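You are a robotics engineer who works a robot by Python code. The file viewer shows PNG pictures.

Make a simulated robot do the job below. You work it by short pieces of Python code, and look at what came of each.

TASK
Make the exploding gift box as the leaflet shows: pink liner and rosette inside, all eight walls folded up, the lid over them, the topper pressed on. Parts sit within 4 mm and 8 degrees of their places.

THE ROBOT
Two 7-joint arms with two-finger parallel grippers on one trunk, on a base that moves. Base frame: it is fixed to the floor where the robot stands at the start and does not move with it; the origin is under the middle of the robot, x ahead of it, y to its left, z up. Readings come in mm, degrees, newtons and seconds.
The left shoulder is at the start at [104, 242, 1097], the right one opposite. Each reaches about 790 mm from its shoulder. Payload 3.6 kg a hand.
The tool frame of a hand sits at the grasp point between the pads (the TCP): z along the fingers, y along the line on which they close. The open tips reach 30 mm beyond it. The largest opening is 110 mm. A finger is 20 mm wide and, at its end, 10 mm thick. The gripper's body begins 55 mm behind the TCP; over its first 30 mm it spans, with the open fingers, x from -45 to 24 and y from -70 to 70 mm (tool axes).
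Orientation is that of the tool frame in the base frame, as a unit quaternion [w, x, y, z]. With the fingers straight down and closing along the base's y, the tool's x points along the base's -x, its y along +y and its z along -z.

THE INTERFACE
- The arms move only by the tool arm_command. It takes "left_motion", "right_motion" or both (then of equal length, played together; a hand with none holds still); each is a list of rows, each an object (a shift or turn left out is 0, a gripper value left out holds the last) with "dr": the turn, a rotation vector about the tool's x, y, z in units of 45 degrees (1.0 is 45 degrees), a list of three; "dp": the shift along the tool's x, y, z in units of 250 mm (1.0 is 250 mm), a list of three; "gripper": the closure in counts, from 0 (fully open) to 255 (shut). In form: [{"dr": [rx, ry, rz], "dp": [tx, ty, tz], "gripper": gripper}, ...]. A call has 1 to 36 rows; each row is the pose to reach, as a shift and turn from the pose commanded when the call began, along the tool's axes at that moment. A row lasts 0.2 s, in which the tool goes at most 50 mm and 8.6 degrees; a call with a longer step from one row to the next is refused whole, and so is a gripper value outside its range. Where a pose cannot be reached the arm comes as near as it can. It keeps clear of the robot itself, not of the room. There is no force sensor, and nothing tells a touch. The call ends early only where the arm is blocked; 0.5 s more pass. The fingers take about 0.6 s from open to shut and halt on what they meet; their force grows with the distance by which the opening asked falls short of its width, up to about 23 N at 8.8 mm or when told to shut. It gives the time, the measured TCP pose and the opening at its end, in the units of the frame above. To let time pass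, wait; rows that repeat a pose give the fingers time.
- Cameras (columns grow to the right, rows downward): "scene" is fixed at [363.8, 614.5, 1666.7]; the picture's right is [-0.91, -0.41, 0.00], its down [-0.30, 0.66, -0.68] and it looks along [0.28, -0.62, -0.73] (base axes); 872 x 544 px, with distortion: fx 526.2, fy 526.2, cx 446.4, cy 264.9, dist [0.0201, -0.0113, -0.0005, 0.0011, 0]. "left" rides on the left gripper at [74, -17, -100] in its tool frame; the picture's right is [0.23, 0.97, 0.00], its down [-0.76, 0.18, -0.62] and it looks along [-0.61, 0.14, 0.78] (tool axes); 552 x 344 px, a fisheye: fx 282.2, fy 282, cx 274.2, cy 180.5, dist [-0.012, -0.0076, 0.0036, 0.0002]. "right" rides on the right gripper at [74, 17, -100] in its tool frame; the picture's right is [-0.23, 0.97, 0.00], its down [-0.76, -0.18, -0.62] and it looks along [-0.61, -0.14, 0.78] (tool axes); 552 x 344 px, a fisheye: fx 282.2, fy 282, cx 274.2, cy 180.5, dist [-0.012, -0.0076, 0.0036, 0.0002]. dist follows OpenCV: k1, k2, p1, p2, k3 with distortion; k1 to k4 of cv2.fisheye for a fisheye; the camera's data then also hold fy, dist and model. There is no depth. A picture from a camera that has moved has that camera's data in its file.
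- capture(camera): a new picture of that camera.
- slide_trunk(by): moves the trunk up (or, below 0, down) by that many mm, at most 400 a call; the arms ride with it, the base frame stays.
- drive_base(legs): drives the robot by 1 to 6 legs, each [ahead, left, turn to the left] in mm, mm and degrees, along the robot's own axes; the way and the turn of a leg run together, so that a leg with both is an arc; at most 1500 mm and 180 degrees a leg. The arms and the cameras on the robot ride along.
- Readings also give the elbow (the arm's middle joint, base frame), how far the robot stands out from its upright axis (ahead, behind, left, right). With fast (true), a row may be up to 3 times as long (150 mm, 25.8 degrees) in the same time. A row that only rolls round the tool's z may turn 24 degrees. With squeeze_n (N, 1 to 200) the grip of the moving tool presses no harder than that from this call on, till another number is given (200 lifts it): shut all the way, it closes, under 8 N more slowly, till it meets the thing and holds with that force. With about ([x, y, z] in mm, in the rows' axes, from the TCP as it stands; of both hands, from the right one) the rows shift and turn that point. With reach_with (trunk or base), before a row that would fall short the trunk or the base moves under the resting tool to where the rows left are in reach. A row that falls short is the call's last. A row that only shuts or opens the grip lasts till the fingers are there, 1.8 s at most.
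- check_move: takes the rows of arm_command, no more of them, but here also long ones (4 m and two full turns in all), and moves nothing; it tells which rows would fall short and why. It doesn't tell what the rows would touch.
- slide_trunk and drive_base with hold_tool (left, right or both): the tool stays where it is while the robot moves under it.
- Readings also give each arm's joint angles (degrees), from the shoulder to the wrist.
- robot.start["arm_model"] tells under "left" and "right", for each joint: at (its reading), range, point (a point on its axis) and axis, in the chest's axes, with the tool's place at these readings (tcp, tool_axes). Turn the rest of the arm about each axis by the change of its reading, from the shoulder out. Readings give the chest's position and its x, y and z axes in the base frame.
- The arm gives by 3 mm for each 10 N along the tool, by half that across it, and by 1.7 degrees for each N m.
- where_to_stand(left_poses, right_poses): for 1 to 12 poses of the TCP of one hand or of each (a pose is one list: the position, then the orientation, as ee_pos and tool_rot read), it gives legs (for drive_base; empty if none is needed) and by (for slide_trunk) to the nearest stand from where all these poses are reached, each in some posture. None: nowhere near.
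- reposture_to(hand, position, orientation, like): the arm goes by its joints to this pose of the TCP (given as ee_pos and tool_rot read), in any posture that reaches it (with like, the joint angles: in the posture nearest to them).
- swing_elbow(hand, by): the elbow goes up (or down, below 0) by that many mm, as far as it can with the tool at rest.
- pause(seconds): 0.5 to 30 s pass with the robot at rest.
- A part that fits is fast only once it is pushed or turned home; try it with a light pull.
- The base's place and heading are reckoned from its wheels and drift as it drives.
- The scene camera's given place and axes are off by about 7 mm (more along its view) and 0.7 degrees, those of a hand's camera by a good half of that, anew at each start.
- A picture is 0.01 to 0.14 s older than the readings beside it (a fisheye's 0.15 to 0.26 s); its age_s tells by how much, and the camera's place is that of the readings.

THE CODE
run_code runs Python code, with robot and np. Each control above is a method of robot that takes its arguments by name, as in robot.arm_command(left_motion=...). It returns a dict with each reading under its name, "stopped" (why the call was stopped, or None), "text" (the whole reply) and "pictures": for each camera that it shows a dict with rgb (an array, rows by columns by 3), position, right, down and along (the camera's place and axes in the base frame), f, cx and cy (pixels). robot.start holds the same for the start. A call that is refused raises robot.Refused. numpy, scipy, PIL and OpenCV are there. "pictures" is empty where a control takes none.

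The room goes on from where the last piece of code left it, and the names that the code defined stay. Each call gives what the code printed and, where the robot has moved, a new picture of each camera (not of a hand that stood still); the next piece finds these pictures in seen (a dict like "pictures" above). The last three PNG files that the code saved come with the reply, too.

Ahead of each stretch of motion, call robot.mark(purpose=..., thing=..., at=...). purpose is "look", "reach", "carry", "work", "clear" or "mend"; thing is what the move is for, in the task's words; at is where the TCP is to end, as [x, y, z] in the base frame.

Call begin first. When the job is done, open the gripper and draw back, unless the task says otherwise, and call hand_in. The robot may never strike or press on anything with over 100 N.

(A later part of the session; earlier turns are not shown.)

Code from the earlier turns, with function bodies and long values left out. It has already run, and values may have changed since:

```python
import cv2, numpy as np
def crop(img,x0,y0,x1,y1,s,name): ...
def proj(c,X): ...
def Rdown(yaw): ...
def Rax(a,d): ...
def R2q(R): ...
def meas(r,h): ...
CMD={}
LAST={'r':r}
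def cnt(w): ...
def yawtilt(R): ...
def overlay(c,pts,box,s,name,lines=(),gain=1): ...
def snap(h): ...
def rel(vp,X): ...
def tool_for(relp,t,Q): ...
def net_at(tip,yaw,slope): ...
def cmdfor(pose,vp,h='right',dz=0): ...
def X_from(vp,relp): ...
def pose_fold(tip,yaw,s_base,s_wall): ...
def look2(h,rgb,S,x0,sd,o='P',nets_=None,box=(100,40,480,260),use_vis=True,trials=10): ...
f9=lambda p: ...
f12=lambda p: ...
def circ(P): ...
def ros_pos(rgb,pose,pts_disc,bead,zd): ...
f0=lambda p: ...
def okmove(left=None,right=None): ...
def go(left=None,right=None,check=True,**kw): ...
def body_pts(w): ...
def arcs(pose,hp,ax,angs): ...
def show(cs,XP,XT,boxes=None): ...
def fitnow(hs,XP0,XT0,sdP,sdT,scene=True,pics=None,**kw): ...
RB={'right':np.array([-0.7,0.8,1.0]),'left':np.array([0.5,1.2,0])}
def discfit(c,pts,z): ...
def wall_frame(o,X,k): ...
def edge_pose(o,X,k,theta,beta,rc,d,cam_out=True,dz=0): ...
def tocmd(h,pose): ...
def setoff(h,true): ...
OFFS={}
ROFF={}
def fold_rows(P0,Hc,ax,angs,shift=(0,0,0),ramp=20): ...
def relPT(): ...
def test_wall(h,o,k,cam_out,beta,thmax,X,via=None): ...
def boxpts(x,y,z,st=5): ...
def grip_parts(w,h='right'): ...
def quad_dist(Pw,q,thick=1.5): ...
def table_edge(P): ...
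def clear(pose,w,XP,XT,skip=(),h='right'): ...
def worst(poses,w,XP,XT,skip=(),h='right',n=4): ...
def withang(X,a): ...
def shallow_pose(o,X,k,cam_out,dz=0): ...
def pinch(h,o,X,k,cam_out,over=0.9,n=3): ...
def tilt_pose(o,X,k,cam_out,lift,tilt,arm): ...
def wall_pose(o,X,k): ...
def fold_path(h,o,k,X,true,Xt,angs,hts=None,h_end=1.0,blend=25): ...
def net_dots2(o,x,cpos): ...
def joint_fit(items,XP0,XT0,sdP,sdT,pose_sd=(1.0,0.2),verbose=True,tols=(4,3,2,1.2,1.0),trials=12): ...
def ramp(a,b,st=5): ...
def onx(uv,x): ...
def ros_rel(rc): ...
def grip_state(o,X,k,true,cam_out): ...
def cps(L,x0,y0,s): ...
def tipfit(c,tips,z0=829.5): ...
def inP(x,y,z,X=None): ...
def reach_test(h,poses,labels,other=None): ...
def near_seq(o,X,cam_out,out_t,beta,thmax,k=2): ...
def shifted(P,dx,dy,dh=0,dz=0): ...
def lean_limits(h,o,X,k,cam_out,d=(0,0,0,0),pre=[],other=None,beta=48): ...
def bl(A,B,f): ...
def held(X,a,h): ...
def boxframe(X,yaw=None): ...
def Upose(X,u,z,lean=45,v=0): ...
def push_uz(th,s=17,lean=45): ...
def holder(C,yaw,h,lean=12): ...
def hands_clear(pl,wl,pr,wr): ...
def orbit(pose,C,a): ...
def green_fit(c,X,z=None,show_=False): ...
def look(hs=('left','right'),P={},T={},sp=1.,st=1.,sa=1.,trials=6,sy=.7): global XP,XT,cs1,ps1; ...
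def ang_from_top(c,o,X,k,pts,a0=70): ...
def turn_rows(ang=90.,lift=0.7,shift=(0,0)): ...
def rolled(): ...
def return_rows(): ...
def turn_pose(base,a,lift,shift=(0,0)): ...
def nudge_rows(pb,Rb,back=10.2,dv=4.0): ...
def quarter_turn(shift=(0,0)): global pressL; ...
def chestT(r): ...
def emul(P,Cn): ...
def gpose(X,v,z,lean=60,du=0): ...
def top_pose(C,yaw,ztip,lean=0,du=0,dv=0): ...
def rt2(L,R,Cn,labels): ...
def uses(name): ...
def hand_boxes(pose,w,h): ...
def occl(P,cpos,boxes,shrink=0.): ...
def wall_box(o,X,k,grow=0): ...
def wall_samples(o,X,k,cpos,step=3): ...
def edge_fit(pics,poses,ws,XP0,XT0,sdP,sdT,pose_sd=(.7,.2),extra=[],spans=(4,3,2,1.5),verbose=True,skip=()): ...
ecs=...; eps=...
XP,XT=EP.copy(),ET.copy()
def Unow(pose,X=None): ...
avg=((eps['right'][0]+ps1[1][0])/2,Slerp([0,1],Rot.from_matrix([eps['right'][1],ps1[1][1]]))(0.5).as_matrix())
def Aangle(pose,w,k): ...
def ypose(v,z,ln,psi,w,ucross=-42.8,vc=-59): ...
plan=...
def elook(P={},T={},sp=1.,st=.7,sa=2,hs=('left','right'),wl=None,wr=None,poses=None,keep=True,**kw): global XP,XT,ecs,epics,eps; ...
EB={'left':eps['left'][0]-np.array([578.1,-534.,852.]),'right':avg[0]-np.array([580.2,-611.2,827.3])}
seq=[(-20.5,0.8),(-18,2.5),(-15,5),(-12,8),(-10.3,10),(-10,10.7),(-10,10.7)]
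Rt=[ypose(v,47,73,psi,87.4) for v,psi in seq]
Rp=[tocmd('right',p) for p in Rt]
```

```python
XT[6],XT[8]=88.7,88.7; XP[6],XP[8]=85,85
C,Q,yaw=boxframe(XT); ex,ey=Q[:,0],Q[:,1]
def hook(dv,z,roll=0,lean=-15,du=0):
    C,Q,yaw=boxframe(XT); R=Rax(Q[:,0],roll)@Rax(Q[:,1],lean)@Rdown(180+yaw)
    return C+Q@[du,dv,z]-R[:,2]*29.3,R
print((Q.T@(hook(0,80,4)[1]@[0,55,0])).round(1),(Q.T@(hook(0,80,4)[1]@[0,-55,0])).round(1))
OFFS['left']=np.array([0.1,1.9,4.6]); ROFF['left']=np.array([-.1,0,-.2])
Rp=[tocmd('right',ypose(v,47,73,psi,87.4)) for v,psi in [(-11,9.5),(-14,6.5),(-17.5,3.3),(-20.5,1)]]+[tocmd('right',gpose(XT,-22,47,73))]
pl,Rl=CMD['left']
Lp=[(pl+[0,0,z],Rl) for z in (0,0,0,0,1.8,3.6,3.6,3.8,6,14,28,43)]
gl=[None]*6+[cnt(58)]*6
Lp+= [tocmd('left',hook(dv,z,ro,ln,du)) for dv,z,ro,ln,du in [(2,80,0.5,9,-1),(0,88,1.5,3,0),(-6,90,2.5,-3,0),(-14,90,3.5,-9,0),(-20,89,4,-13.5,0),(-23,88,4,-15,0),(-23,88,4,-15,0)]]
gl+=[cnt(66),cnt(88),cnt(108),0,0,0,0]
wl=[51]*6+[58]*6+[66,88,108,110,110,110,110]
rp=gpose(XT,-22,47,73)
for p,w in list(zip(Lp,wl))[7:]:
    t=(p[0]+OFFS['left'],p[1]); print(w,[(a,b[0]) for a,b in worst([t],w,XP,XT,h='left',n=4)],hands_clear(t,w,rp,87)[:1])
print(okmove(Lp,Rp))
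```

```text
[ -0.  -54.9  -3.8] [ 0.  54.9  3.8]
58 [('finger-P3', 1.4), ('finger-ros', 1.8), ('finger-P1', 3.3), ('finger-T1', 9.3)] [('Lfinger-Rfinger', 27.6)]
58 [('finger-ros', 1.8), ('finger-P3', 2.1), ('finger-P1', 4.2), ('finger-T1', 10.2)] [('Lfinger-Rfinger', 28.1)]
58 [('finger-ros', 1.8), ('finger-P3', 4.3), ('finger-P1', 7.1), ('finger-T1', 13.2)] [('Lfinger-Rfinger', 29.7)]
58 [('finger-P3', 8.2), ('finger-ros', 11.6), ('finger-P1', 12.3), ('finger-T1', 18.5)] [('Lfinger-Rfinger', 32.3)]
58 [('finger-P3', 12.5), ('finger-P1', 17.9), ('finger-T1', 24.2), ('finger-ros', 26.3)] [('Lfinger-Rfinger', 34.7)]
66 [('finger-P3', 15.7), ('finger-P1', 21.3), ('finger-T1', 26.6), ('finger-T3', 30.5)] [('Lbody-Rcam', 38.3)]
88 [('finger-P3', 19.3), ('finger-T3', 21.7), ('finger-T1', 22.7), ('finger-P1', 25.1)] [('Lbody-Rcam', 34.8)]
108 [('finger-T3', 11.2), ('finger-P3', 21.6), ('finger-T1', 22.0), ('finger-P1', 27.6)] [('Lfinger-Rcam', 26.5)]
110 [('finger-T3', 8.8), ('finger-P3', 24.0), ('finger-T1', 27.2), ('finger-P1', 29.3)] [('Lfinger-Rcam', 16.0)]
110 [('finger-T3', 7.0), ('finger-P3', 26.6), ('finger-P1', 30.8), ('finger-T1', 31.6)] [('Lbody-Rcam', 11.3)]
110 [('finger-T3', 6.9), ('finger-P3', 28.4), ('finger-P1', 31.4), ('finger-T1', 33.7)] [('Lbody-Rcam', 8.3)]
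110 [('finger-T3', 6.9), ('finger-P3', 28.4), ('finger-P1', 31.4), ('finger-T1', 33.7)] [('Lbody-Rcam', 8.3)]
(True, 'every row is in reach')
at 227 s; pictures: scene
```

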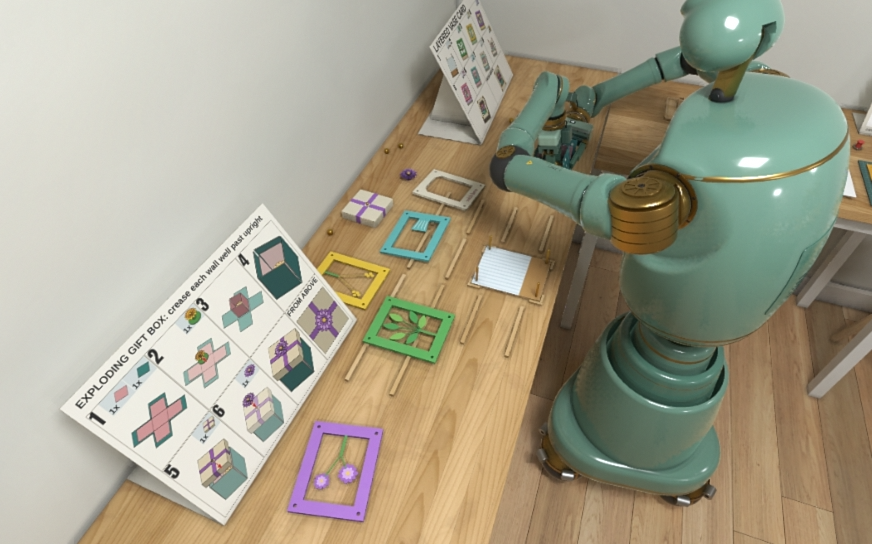

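```python
Rp=[tocmd('right',ypose(v,47,ln,psi,87.4)) for v,psi,ln in [(-11,9.5,73),(-14,6.5,73.5),(-17.5,3.3,74.2),(-20.5,1,74.8)]]+[tocmd('right',gpose(XT,-22,47.5,75))]
print(worst([gpose(XT,-22,47.5,75)],87.4,XP,XT,skip=[('T',0),('T',2),('P',0),('P',2)]),hands_clear(hook(-23,88,4),110,gpose(XT,-22,47.5,75),87),hands_clear(hook(-23,76,4),110,gpose(XT,-22,47.5,75),87))
robot.mark(purpose='reach',thing='right and left walls of the gift box',at=[float(x) for x in Lp[-1][0]])
r=go(left=Lp,right=Rp,gl=gl)
EB={'left':np.array([0.2,1.8,1.7]),'right':np.array([0.,0.3,2.2])}
elook(spans=(7,5,3,2,1.5),pose_sd=(1.2,.25))
print(Unow(eps['right'])); rc=green_fit(ecs[0],XP); ros_rel(rc)
```

```text
[('finger-T3', (3.7, 0)), ('finger-P3', (10.8, 0)), ('body-table', (16.7, 0)), ('finger-ros', (23.5, 0))] [('Lfinger-Rbody', 11.8), ('Lbody-Rcam', 12.7), ('Lfinger-Rcam', 14.1)] [('Lfinger-Rbody', 11.0), ('Lbody-Rcam', 11.9), ('Lfinger-Rcam', 16.4)]
left t 230.7 pos [ 568.1 -559.8  914.9] err [0.1 1.3 1.3] rot err [-0.2  0.  -0.1] w 110.1 q [103.3, -15.5, -91.0, 75.7, -144.0, 121.9, 70.2] elb [586.4, -295.8, 1103.8]
right t 230.7 pos [ 578.  -586.1  846.6] err [ 0.8  1.1 -1.2] rot err [ 0.   0.2 -0.3] w 87.3 q [91.4, 45.5, -111.4, 80.2, -33.2, 82.5, -141.2] elb [347.3, -818.5, 1044.0]
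P [573.6, -532.6, 803.0, 0.7, 0.1, 4.0, 84.6, 67.2, 85.8, 73.1] 
T [574.0, -533.8, 802.0, -0.0, -0.0, 4.1, 89.0, 67.7, 89.2, 67.9] 
hand corr [-0.78, 0.68, 2.02, 0.05, 1.04, 0.24, -0.2, -0.18, -0.71, 0.01, 0.01, -0.12]
[('l', 'P0', 37, 0.23), ('l', 'P1', 45, 0.23), ('l', 'P2', 59, 0.17), ('l', 'P3', 60, 0.24), ('l', 'T0', 33, 0.6), ('l', 'T1', 49, 0.28), ('l', 'T2', 70, 0.26), ('l', 'T3', 59, 0.23), ('r', 'P0', 46, 0.23), ('r', 'P1', 43, 0.28), ('r', 'P3', 8, 0.51), ('r', 'T0', 37, 0.08), ('r', 'T1', 34, 0.3), ('r', 'T3', 76, 0.22)]
pink rel teal [-0.4  1.3  1. ] -0.1
left true [ 567.5 -557.3  918.6] [-175.85   13.62    4.87] true-meas [-0.6  2.5  3.7] true-cmd [-0.4  3.8  5. ]
right true [ 577.8 -586.   848.1] [-86.44  -3.48  74.65] true-meas [-0.2  0.1  1.5] true-cmd [0.6 1.2 0.3]
[  0.3 -21.5  47.7]
rim pts 18 rms 0.22
rosette rel pink [-0.1  0.7]
at 231 s; pictures: scene, right, left, b.png, c.png
```

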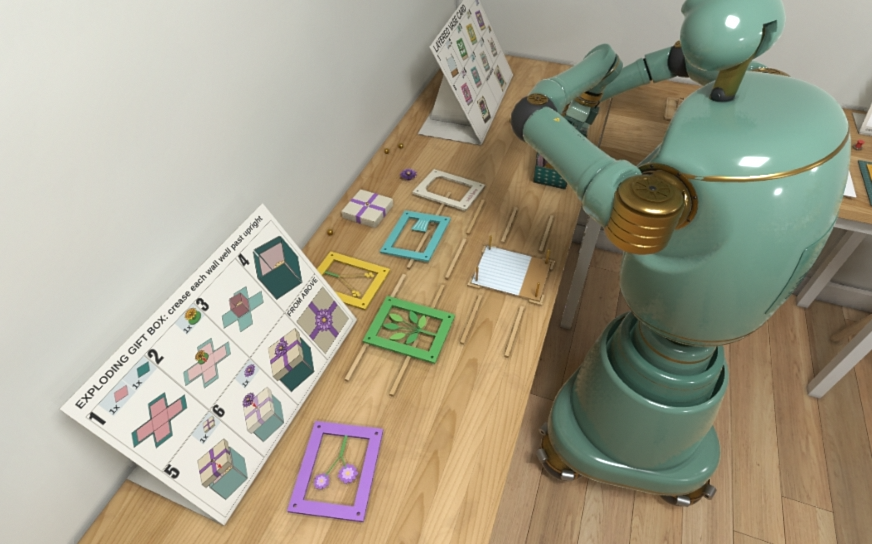

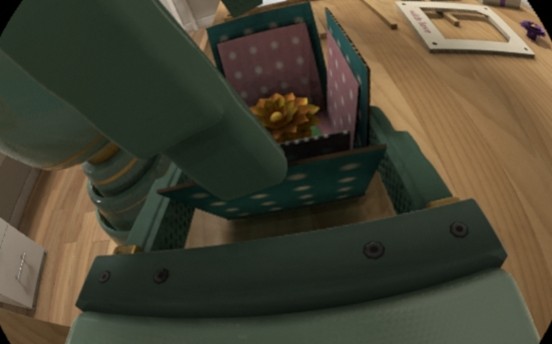

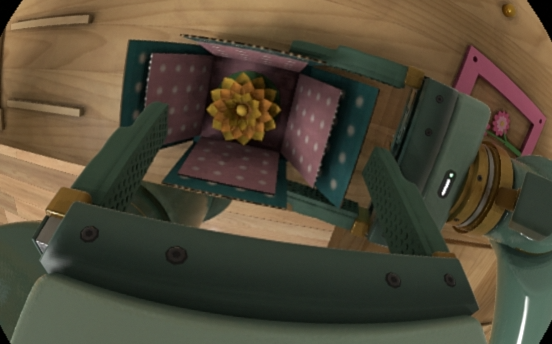

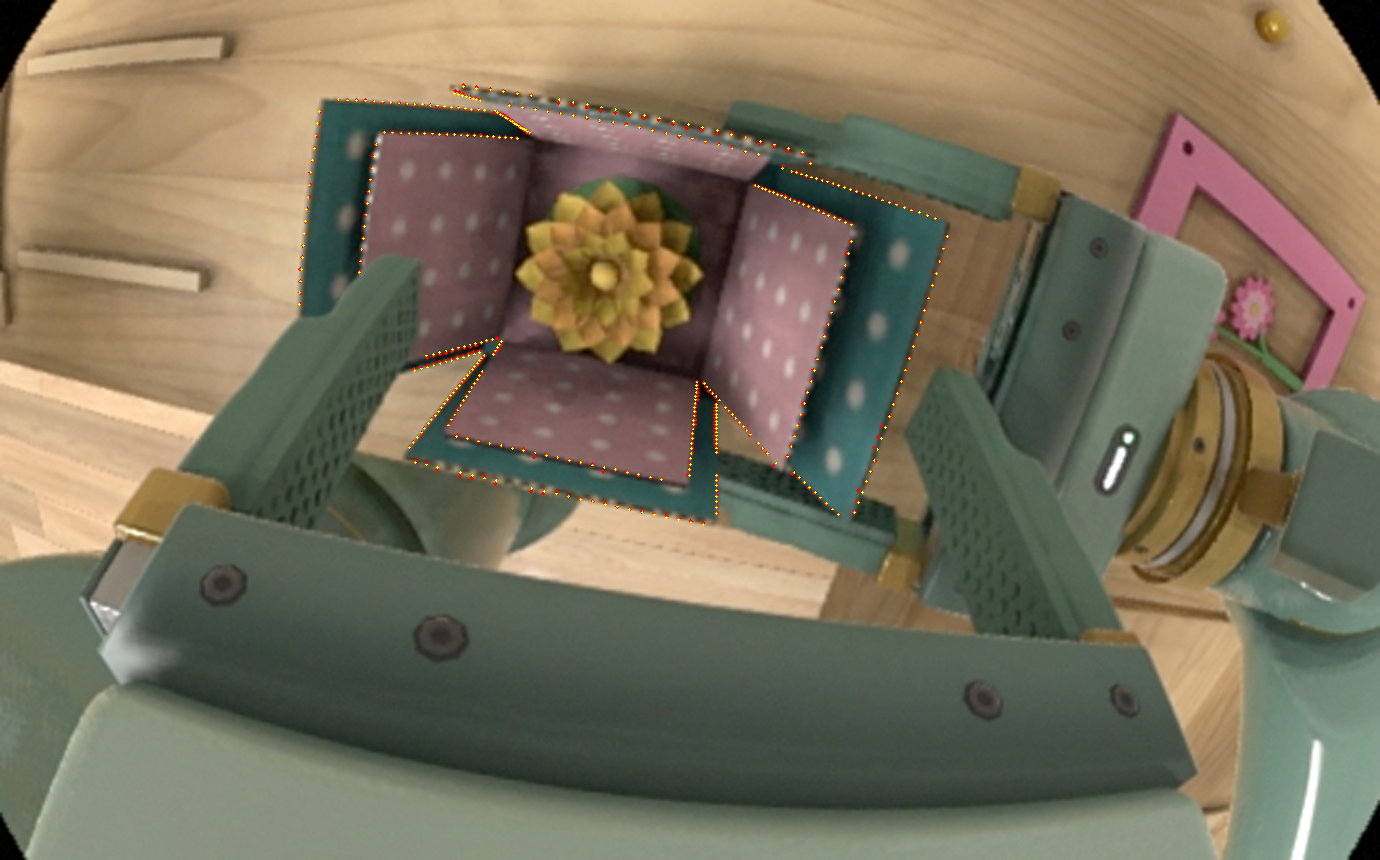

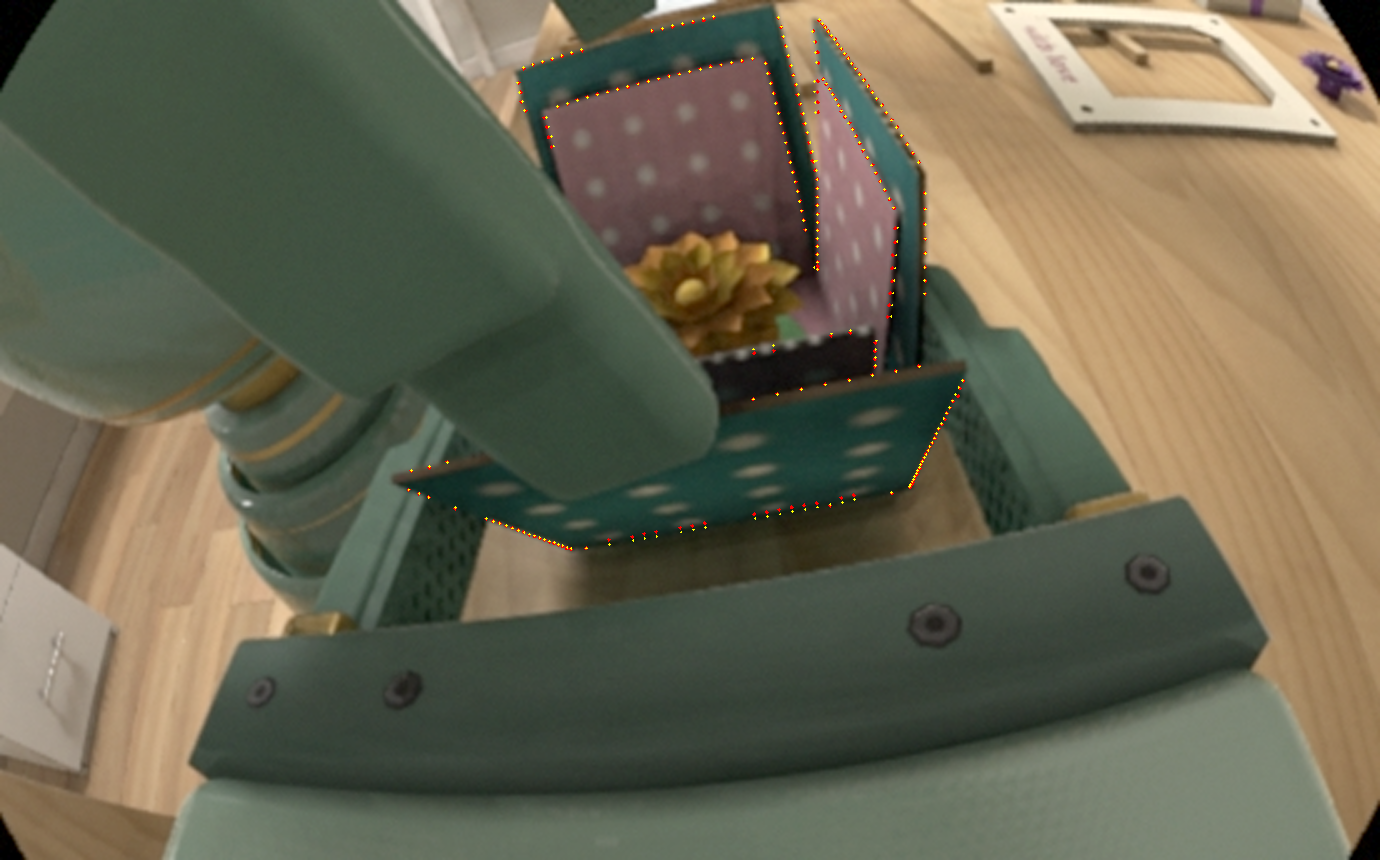

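```python
def finger_lines(pose,w,s):
    P=lambda x,y,z:pose[0]+pose[1]@[x,s*(w/2+y),z]
    return [[P(-10,8.5,1.3),P(-10,8.5,29.3),P(10,8.5,29.3),P(10,8.5,1.3)],[P(-10,0,-40),P(-10,0,29.3),P(10,0,29.3),P(10,0,-40)],[P(-10,13.5,-40),P(-10,13.5,1.3),P(10,13.5,1.3),P(10,13.5,-40)]]
overlay(ecs[1],[],(60,0,400,240),4,'a.png',finger_lines(eps['left'],110,1)+finger_lines(eps['left'],110,-1),gain=1.6)
m=meas(LAST['r'],'left'); m=(m[0]+EB['left'],m[1])
overlay(ecs[1],[],(60,0,400,240),4,'b.png',finger_lines(m,110,1)+finger_lines(m,110,-1),gain=1.6)
def tipmid(p): C,Q,_=boxframe(XT); return (Q.T@(p[0]+p[1]@[0,0,29.3]-C)).round(1)
print(tipmid(eps['left']),tipmid(m))
```

```text
[ -1.1 -21.   88.3] [  0.1 -21.8  86.4]
at 231 s; pictures: a.png, b.png
```

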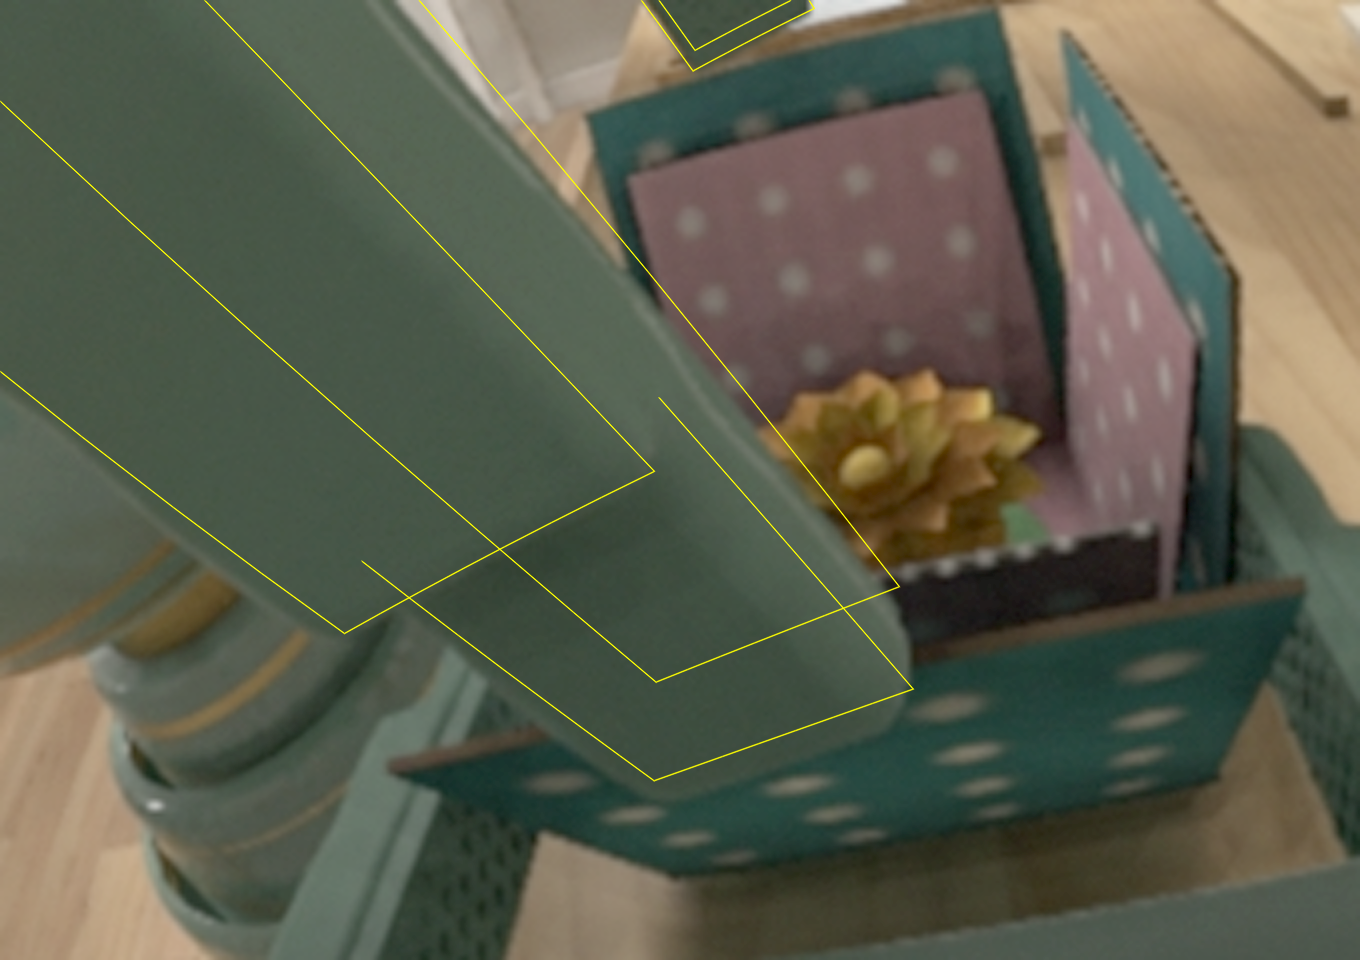

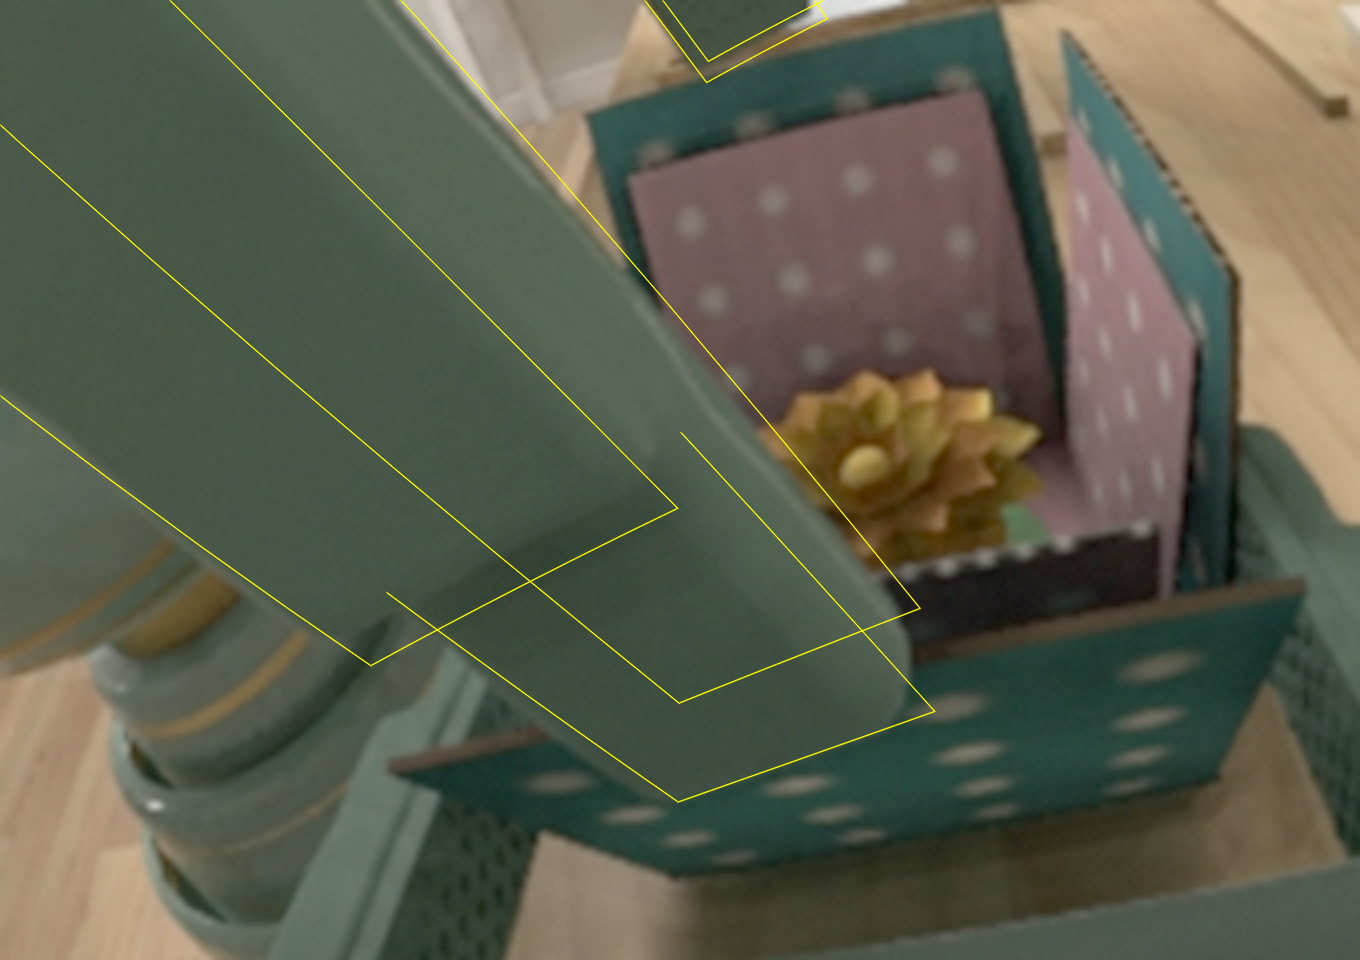

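```python
setoff('left',(eps['left'][0]+[0,-.2,-.5],eps['left'][1])); ROFF['left']*=0.5
seq=[(-22.5,83,4),(-22.5,77,4),(-20,75,4),(-12,76,4),(-2,78.3,4.5),(8,79.8,4.5),(16,80.2,4.5),(20.5,80.2,4.5),(21.5,78.5,2.5),(21.3,76,0),(21,74.5,-1.5),(21,74.5,-1.5)]
Lt=[hook(*s) for s in seq]
for s,p in zip(seq,Lt): print(s,worst([p],110,XP,XT,skip=[('T',3),('P',3)],h='left',n=2))
Lp=[tocmd('left',p) for p in Lt]
robot.mark(purpose='work',thing='right wall (fold upright)',at=[float(x) for x in Lp[-1][0]])
r=go(left=Lp)
EB['left']=np.array([-0.3,2.3,3.0])
elook(P={3:91},T={3:96},spans=(7,5,3,2,1.5),pose_sd=(1.2,.4))
print(tipmid(eps['left']),Unow(eps['right'])); rc=green_fit(ecs[0],XP); ros_rel(rc)
```

```text
off left [-0.4  3.6  4.5] [-0.18  1.05  0.12]
(-22.5, 83, 4) [('finger-P1', (27.5, 0)), ('finger-T1', (31.2, 0))]
(-22.5, 77, 4) [('finger-P1', (23.5, 0)), ('finger-T1', (28.9, 0))]
(-20, 75, 4) [('finger-P1', (20.3, 0)), ('finger-T1', (25.8, 0))]
(-12, 76, 4) [('finger-P1', (15.5, 0)), ('finger-T1', (18.8, 0))]
(-2, 78.3, 4.5) [('finger-T1', (10.7, 0)), ('finger-P1', (15.9, 0))]
(8, 79.8, 4.5) [('finger-T1', (6.3, 0)), ('finger-P1', (16.9, 0))]
(16, 80.2, 4.5) [('finger-T1', (6.1, 0)), ('finger-P1', (19.6, 0))]
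(20.5, 80.2, 4.5) [('finger-T1', (6.5, 0)), ('finger-P1', (22.0, 0))]
(21.5, 78.5, 2.5) [('finger-T1', (3.8, 0)), ('finger-P1', (19.8, 0))]
(21.3, 76, 0) [('finger-T1', (2.3, 0)), ('finger-P1', (16.5, 0))]
(21, 74.5, -1.5) [('finger-T1', (2.1, 0)), ('finger-P1', (14.7, 0))]
(21, 74.5, -1.5) [('finger-T1', (2.1, 0)), ('finger-P1', (14.7, 0))]
left t 233.4 pos [ 565.2 -516.   902.4] err [-0.2  0.3  2.1] rot err [-0.   0.   0.1] w 110.1 q [102.4, -4.8, -92.3, 94.3, -143.7, 116.2, 82.7] elb [617.6, -246.6, 1099.4]
P [573.5, -532.3, 803.1, 0.1, 0.2, 3.8, 83.8, 68.4, 86.4, 90.5] 
T [574.0, -533.7, 802.0, -0.0, -0.0, 3.8, 88.2, 67.7, 90.2, 95.3] 
hand corr [-0.03, -1.0, -0.6, 0.1, 0.16, -0.03, 0.38, -0.09, -0.82, -0.15, -0.22, 0.1]
[('l', 'P0', 40, 0.2), ('l', 'P1', 64, 0.5), ('l', 'P2', 61, 0.2), ('l', 'P3', 58, 0.19), ('l', 'T0', 30, 0.59), ('l', 'T1', 64, 0.23), ('l', 'T2', 52, 0.03), ('l', 'T3', 35, 0.06), ('r', 'P0', 20, 0.52), ('r', 'P1', 24, 0.24), ('r', 'P2', 7, 0.21), ('r', 'T0', 47, 0.25), ('r', 'T1', 27, 0.34), ('r', 'T2', 32, 0.2), ('r', 'T3', 82, 0.2)]
pink rel teal [-0.4  1.5  1.1] 0.1
left true [ 564.9 -514.7  904.8] [-175.95   15.39   -0.25] true-meas [-0.3  1.3  2.4] true-cmd [-0.5  1.6  4.5]
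right true [ 578.4 -585.8  848.1] [-86.22  -3.63  74.44] true-meas [0.4 0.2 1.4] true-cmd [1.2 1.4 0.3]
[-0.1 19.  74.6] [  1.  -21.5  47.6]
rim pts 30 rms 0.16
rosette rel pink [-0.1  0.7]
at 233 s; pictures: scene, left, b.png, c.png
```

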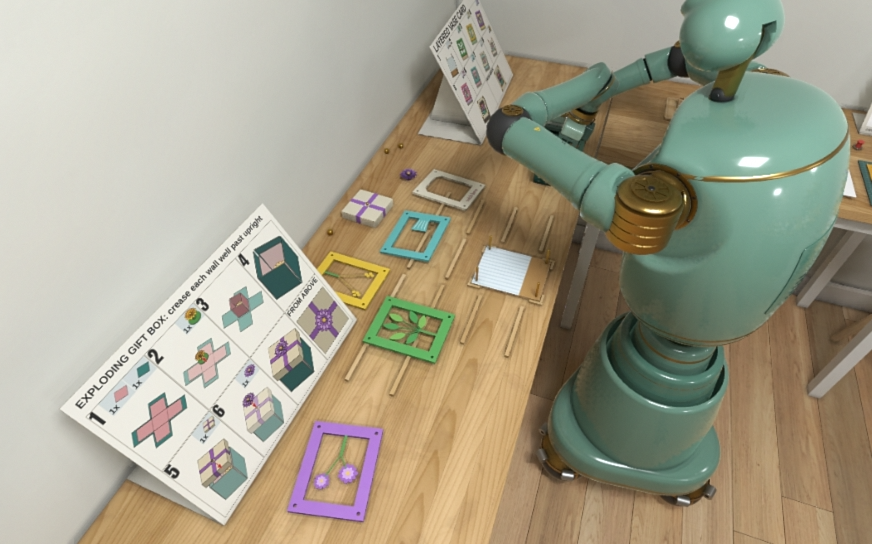

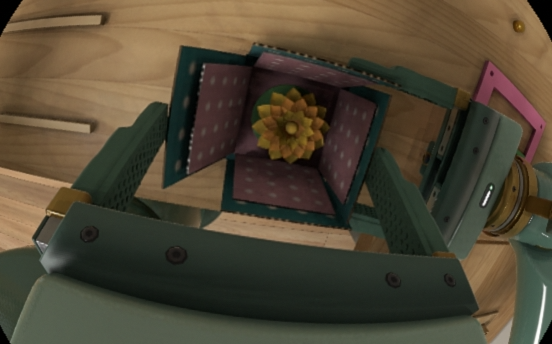

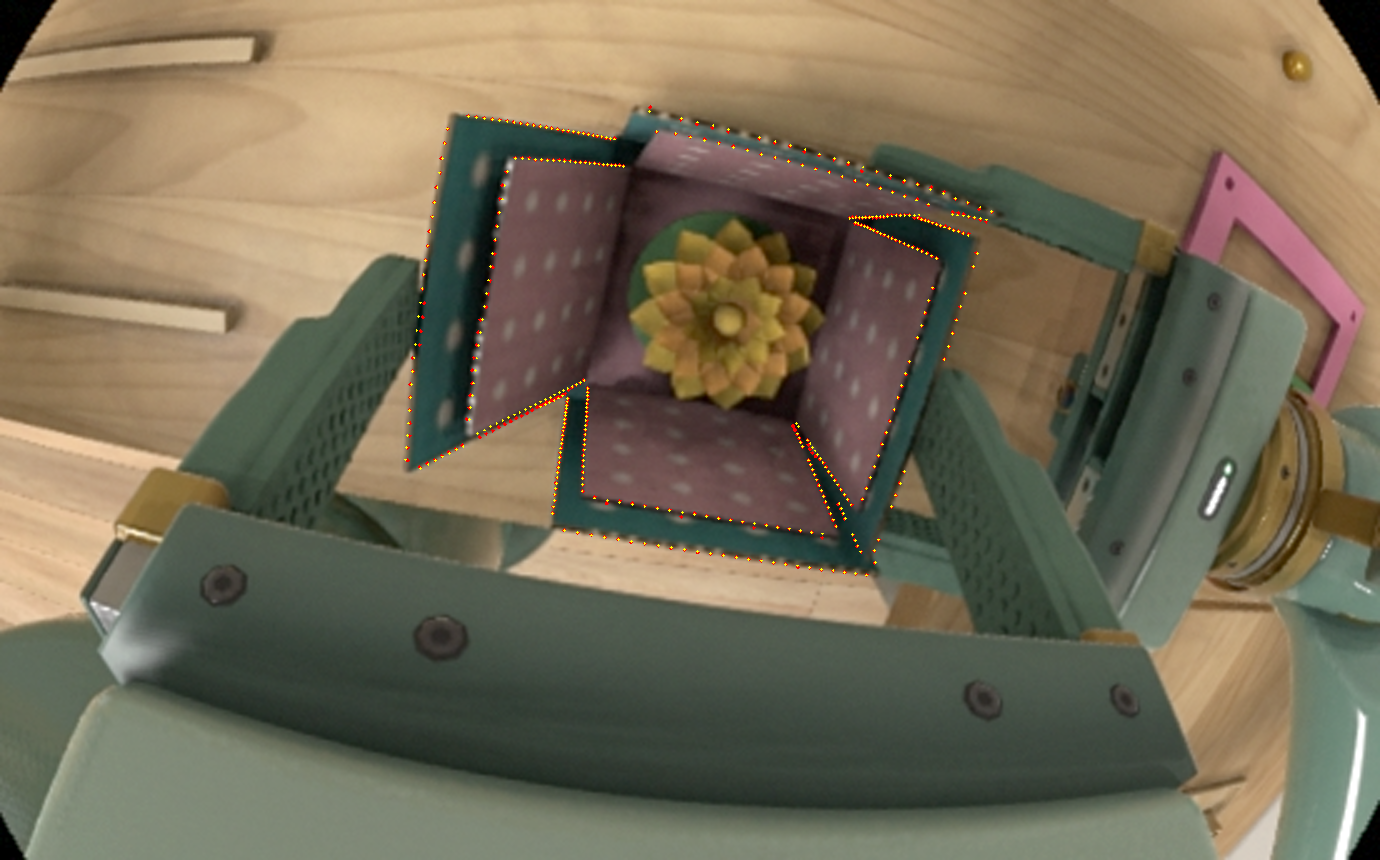

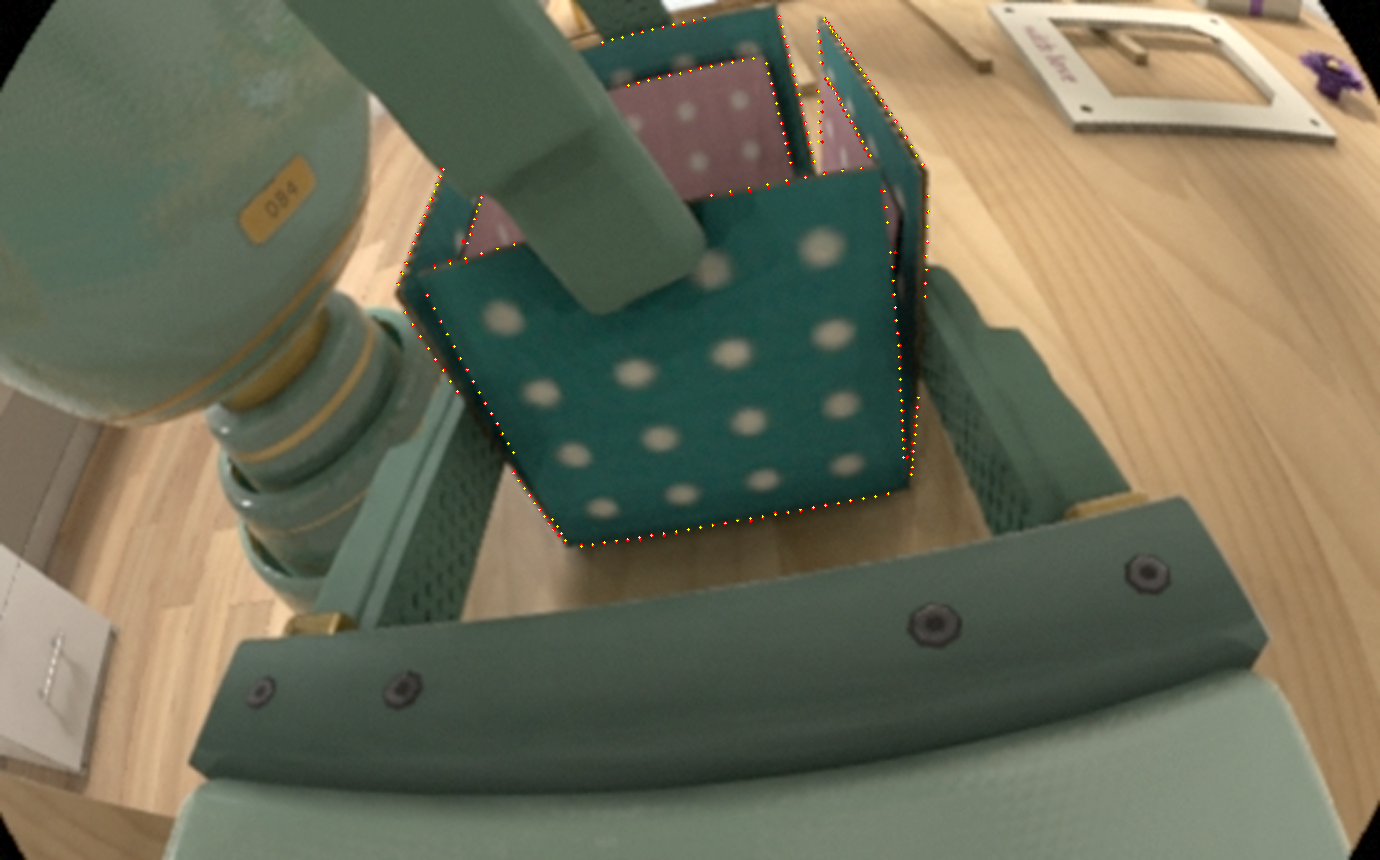

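```python
OFFS['left']=np.array([-0.3,3.2,4.5]); ROFF['left']=np.array([-0.1,0.3,0.])
n=8; ws=np.linspace(110,67.6,n+1)[1:]; dvs=np.linspace(20.6,0.3,n+1)[1:]
Lt=[hook(dv,bl(74.5,73.5,(i+1)/n),bl(-1.5,0,(i+1)/n)) for i,dv in enumerate(dvs)]
Lp=[tocmd('left',p) for p in Lt]; Lp+=Lp[-1:]*2
gl=[0]+[cnt(w) for w in ws]
pr,Rr=CMD['right']; Rp=[(pr-ex*1.0*min(1,(i+1)/4),Rr) for i in range(len(Lp))]
robot.mark(purpose='work',thing='left wall (fold upright)',at=[float(x) for x in Lp[-1][0]])
r=go(left=Lp,right=Rp,gl=gl,squeeze_n=8)
elook(P={1:92.3,3:92.3},T={1:96.8,3:96.8},spans=(6,4,3,2,1.5),pose_sd=(1.2,.4))
print(tipmid(eps['left']),Unow(eps['right'])); rc=green_fit(ecs[0],XP); ros_rel(rc)
```

```text
left t 237.1 pos [ 566.3 -535.8  902.1] err [-0.4  1.3  2.8] rot err [-0.1  0.2 -0.1] w 67.1 q [102.8, -9.0, -92.8, 87.1, -142.2, 115.8, 79.4] elb [611.3, -265.1, 1099.7]
right t 237.1 pos [ 577.5 -585.7  845.3] err [ 1.3  1.6 -2.5] rot err [ 0.   0.2 -0. ] w 87.2 q [91.5, 45.7, -111.4, 80.5, -33.2, 82.3, -141.1] elb [345.6, -820.4, 1044.9]
P [573.4, -532.4, 803.2, 0.0, 0.0, 3.8, 84.2, 92.6, 85.4, 91.8] 
T [573.7, -533.5, 802.0, -0.0, -0.0, 3.8, 88.5, 98.2, 89.2, 96.4] 
hand corr [0.97, -1.91, -1.32, -0.01, 0.31, -0.0, 0.27, -0.49, 0.41, -0.02, -0.13, -0.02]
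[('l', 'P0', 39, 0.24), ('l', 'P1', 29, 0.3), ('l', 'P2', 50, 0.32), ('l', 'P3', 58, 0.24), ('l', 'T0', 43, 0.4), ('l', 'T1', 32, 1.22), ('l', 'T2', 46, 0.2), ('l', 'T3', 29, 0.22), ('r', 'P0', 18, 0.46), ('r', 'P1', 9, 0.22), ('r', 'P2', 5, 0.48), ('r', 'T0', 47, 0.25), ('r', 'T1', 22, 0.6), ('r', 'T2', 32, 0.22), ('r', 'T3', 81, 0.2)]
pink rel teal [-0.2  1.1  1.3] 0.0
left true [ 567.  -535.4  903.8] [-176.31   14.72    0.92] true-meas [0.7 0.4 1.7] true-cmd [0.3 1.7 4.5]
right true [ 577.8 -585.9  847.9] [-86.11  -3.77  74.54] true-meas [ 0.3 -0.2  2.6] true-cmd [1.6 1.4 0.1]
[ 0.6 -1.5 73.5] [  0.5 -21.8  47.5]
rim pts 18 rms 0.2
rosette rel pink [-0.1  0.6]
at 237 s; pictures: scene, left, b.png, c.png
```

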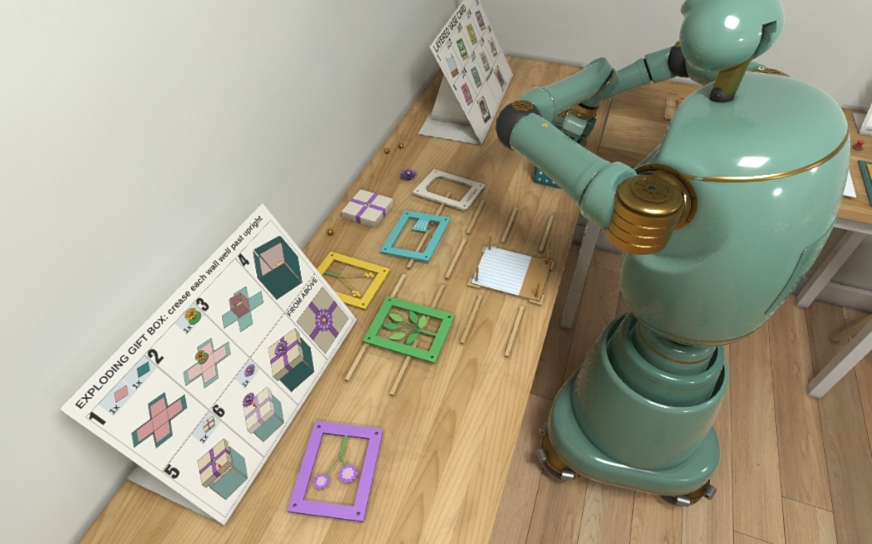

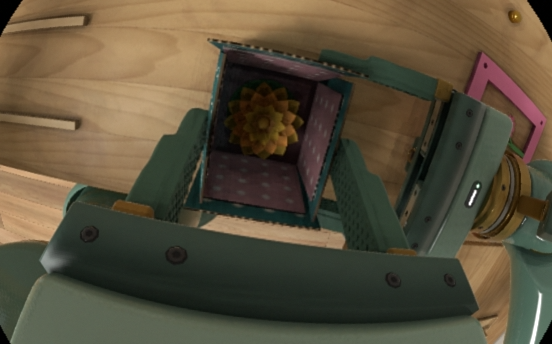

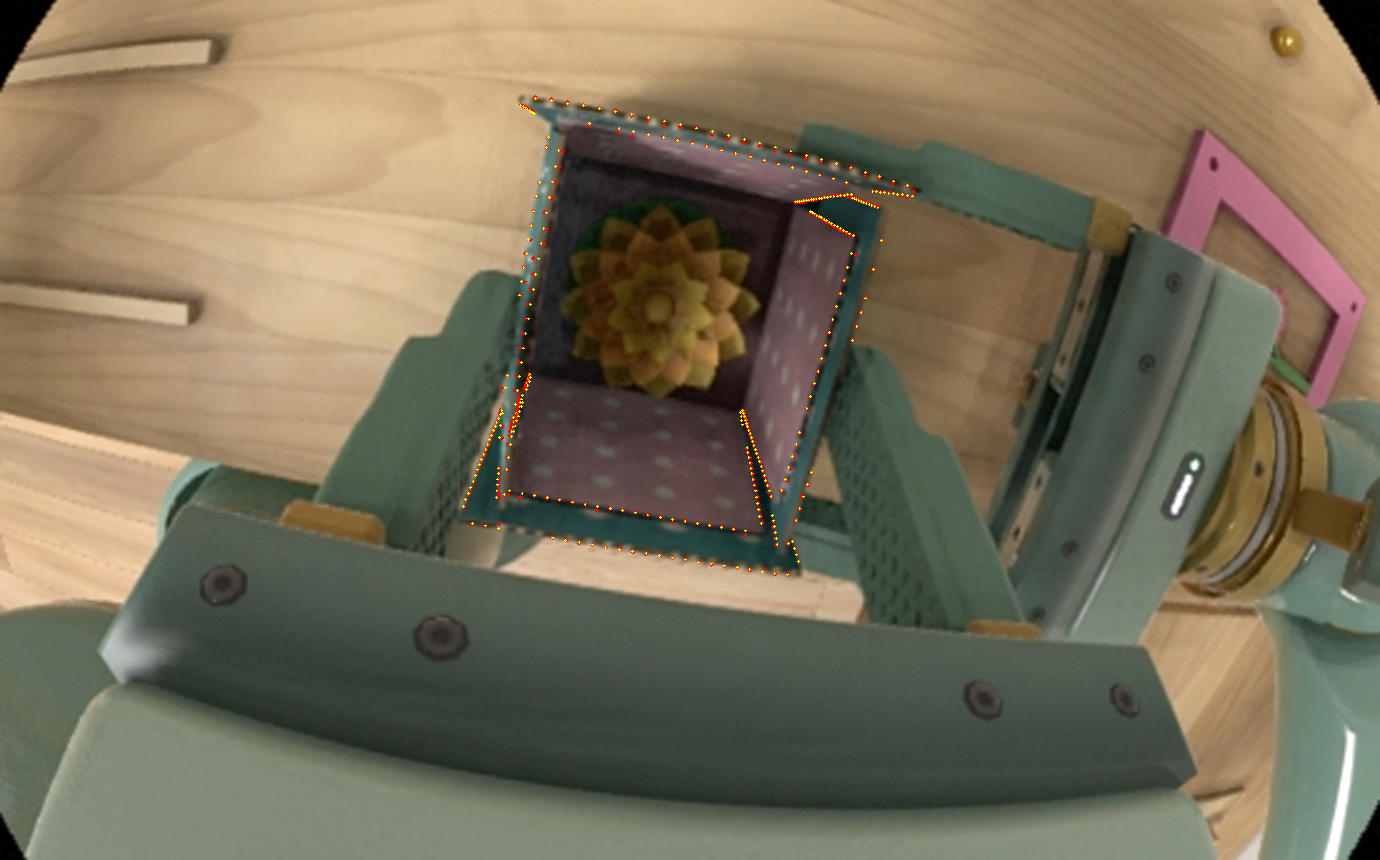

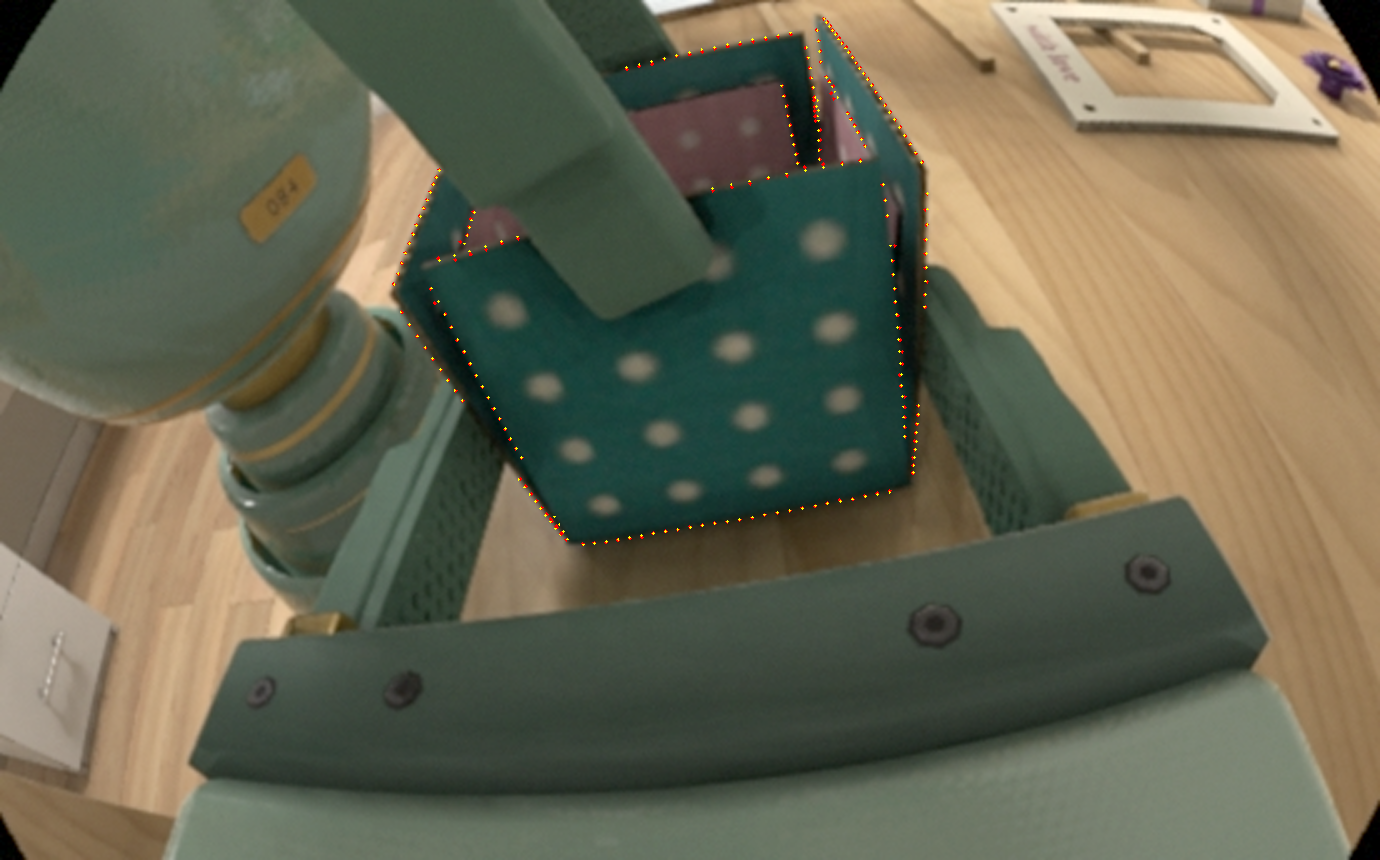

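```python
robot.mark(purpose='work',thing='walls of the gift box (hold them shut)',at=[float(x) for x in CMD['right'][0]])
r=go(right=[CMD['right']],gr=cnt(77.5),squeeze_n=10)
EB['left']=np.array([0.3,1.0,2.0]); EB['right']=np.array([0.2,0.,2.2])
elook(P={0:86.5,2:86.5},T={0:91.2,2:91.2},spans=(5,4,3,2,1.5),pose_sd=(1.2,.4))
print(tipmid(eps['left']),Unow(eps['right'])); rc=green_fit(ecs[0],XP); ros_rel(rc)
```

```text
right t 238.1 pos [ 577.  -585.8  845.6] err [ 0.8  1.5 -2.2] rot err [ 0.1 -0.2 -0.2] w 83.0 q [91.4, 45.9, -111.2, 80.7, -33.3, 82.2, -141.3] elb [347.1, -821.7, 1041.1]
P [573.2, -531.8, 802.9, 0.1, -0.0, 3.4, 87.2, 93.0, 87.9, 91.3] 
T [573.8, -533.6, 802.0, -0.0, -0.1, 3.9, 91.9, 97.6, 91.5, 96.6] 
hand corr [-0.31, -0.93, -0.57, 0.1, -0.38, 0.02, 0.11, -0.32, 0.35, -0.03, -0.1, 0.03]
[('l', 'P0', 36, 0.51), ('l', 'P1', 27, 0.43), ('l', 'P2', 32, 0.31), ('l', 'P3', 53, 0.43), ('l', 'T0', 29, 0.49), ('l', 'T1', 27, 0.35), ('l', 'T2', 29, 0.2), ('l', 'T3', 15, 0.22), ('r', 'P0', 18, 0.17), ('r', 'P1', 8, 0.28), ('r', 'P2', 3, 0.35), ('r', 'T0', 40, 0.3), ('r', 'T1', 17, 0.33), ('r', 'T2', 29, 0.13), ('r', 'T3', 75, 0.26)]
pink rel teal [-0.5  1.9  0.9] -0.5
left true [ 566.1 -535.5  903.8] [-176.4    15.41    1.02] true-meas [-0.   0.1  1.4] true-cmd [-0.6  1.6  4.6]
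right true [ 577.3 -586.1  848.1] [-86.25  -3.55  74.69] true-meas [ 0.3 -0.3  2.5] true-cmd [1.1 1.2 0.3]
[-0.1 -1.4 73.6] [ -0.  -21.9  47.8]
rim pts 3 rms 0.03
rosette rel pink [ 1.4 -0.7]
at 238 s; pictures: scene, right, b.png, c.png
```

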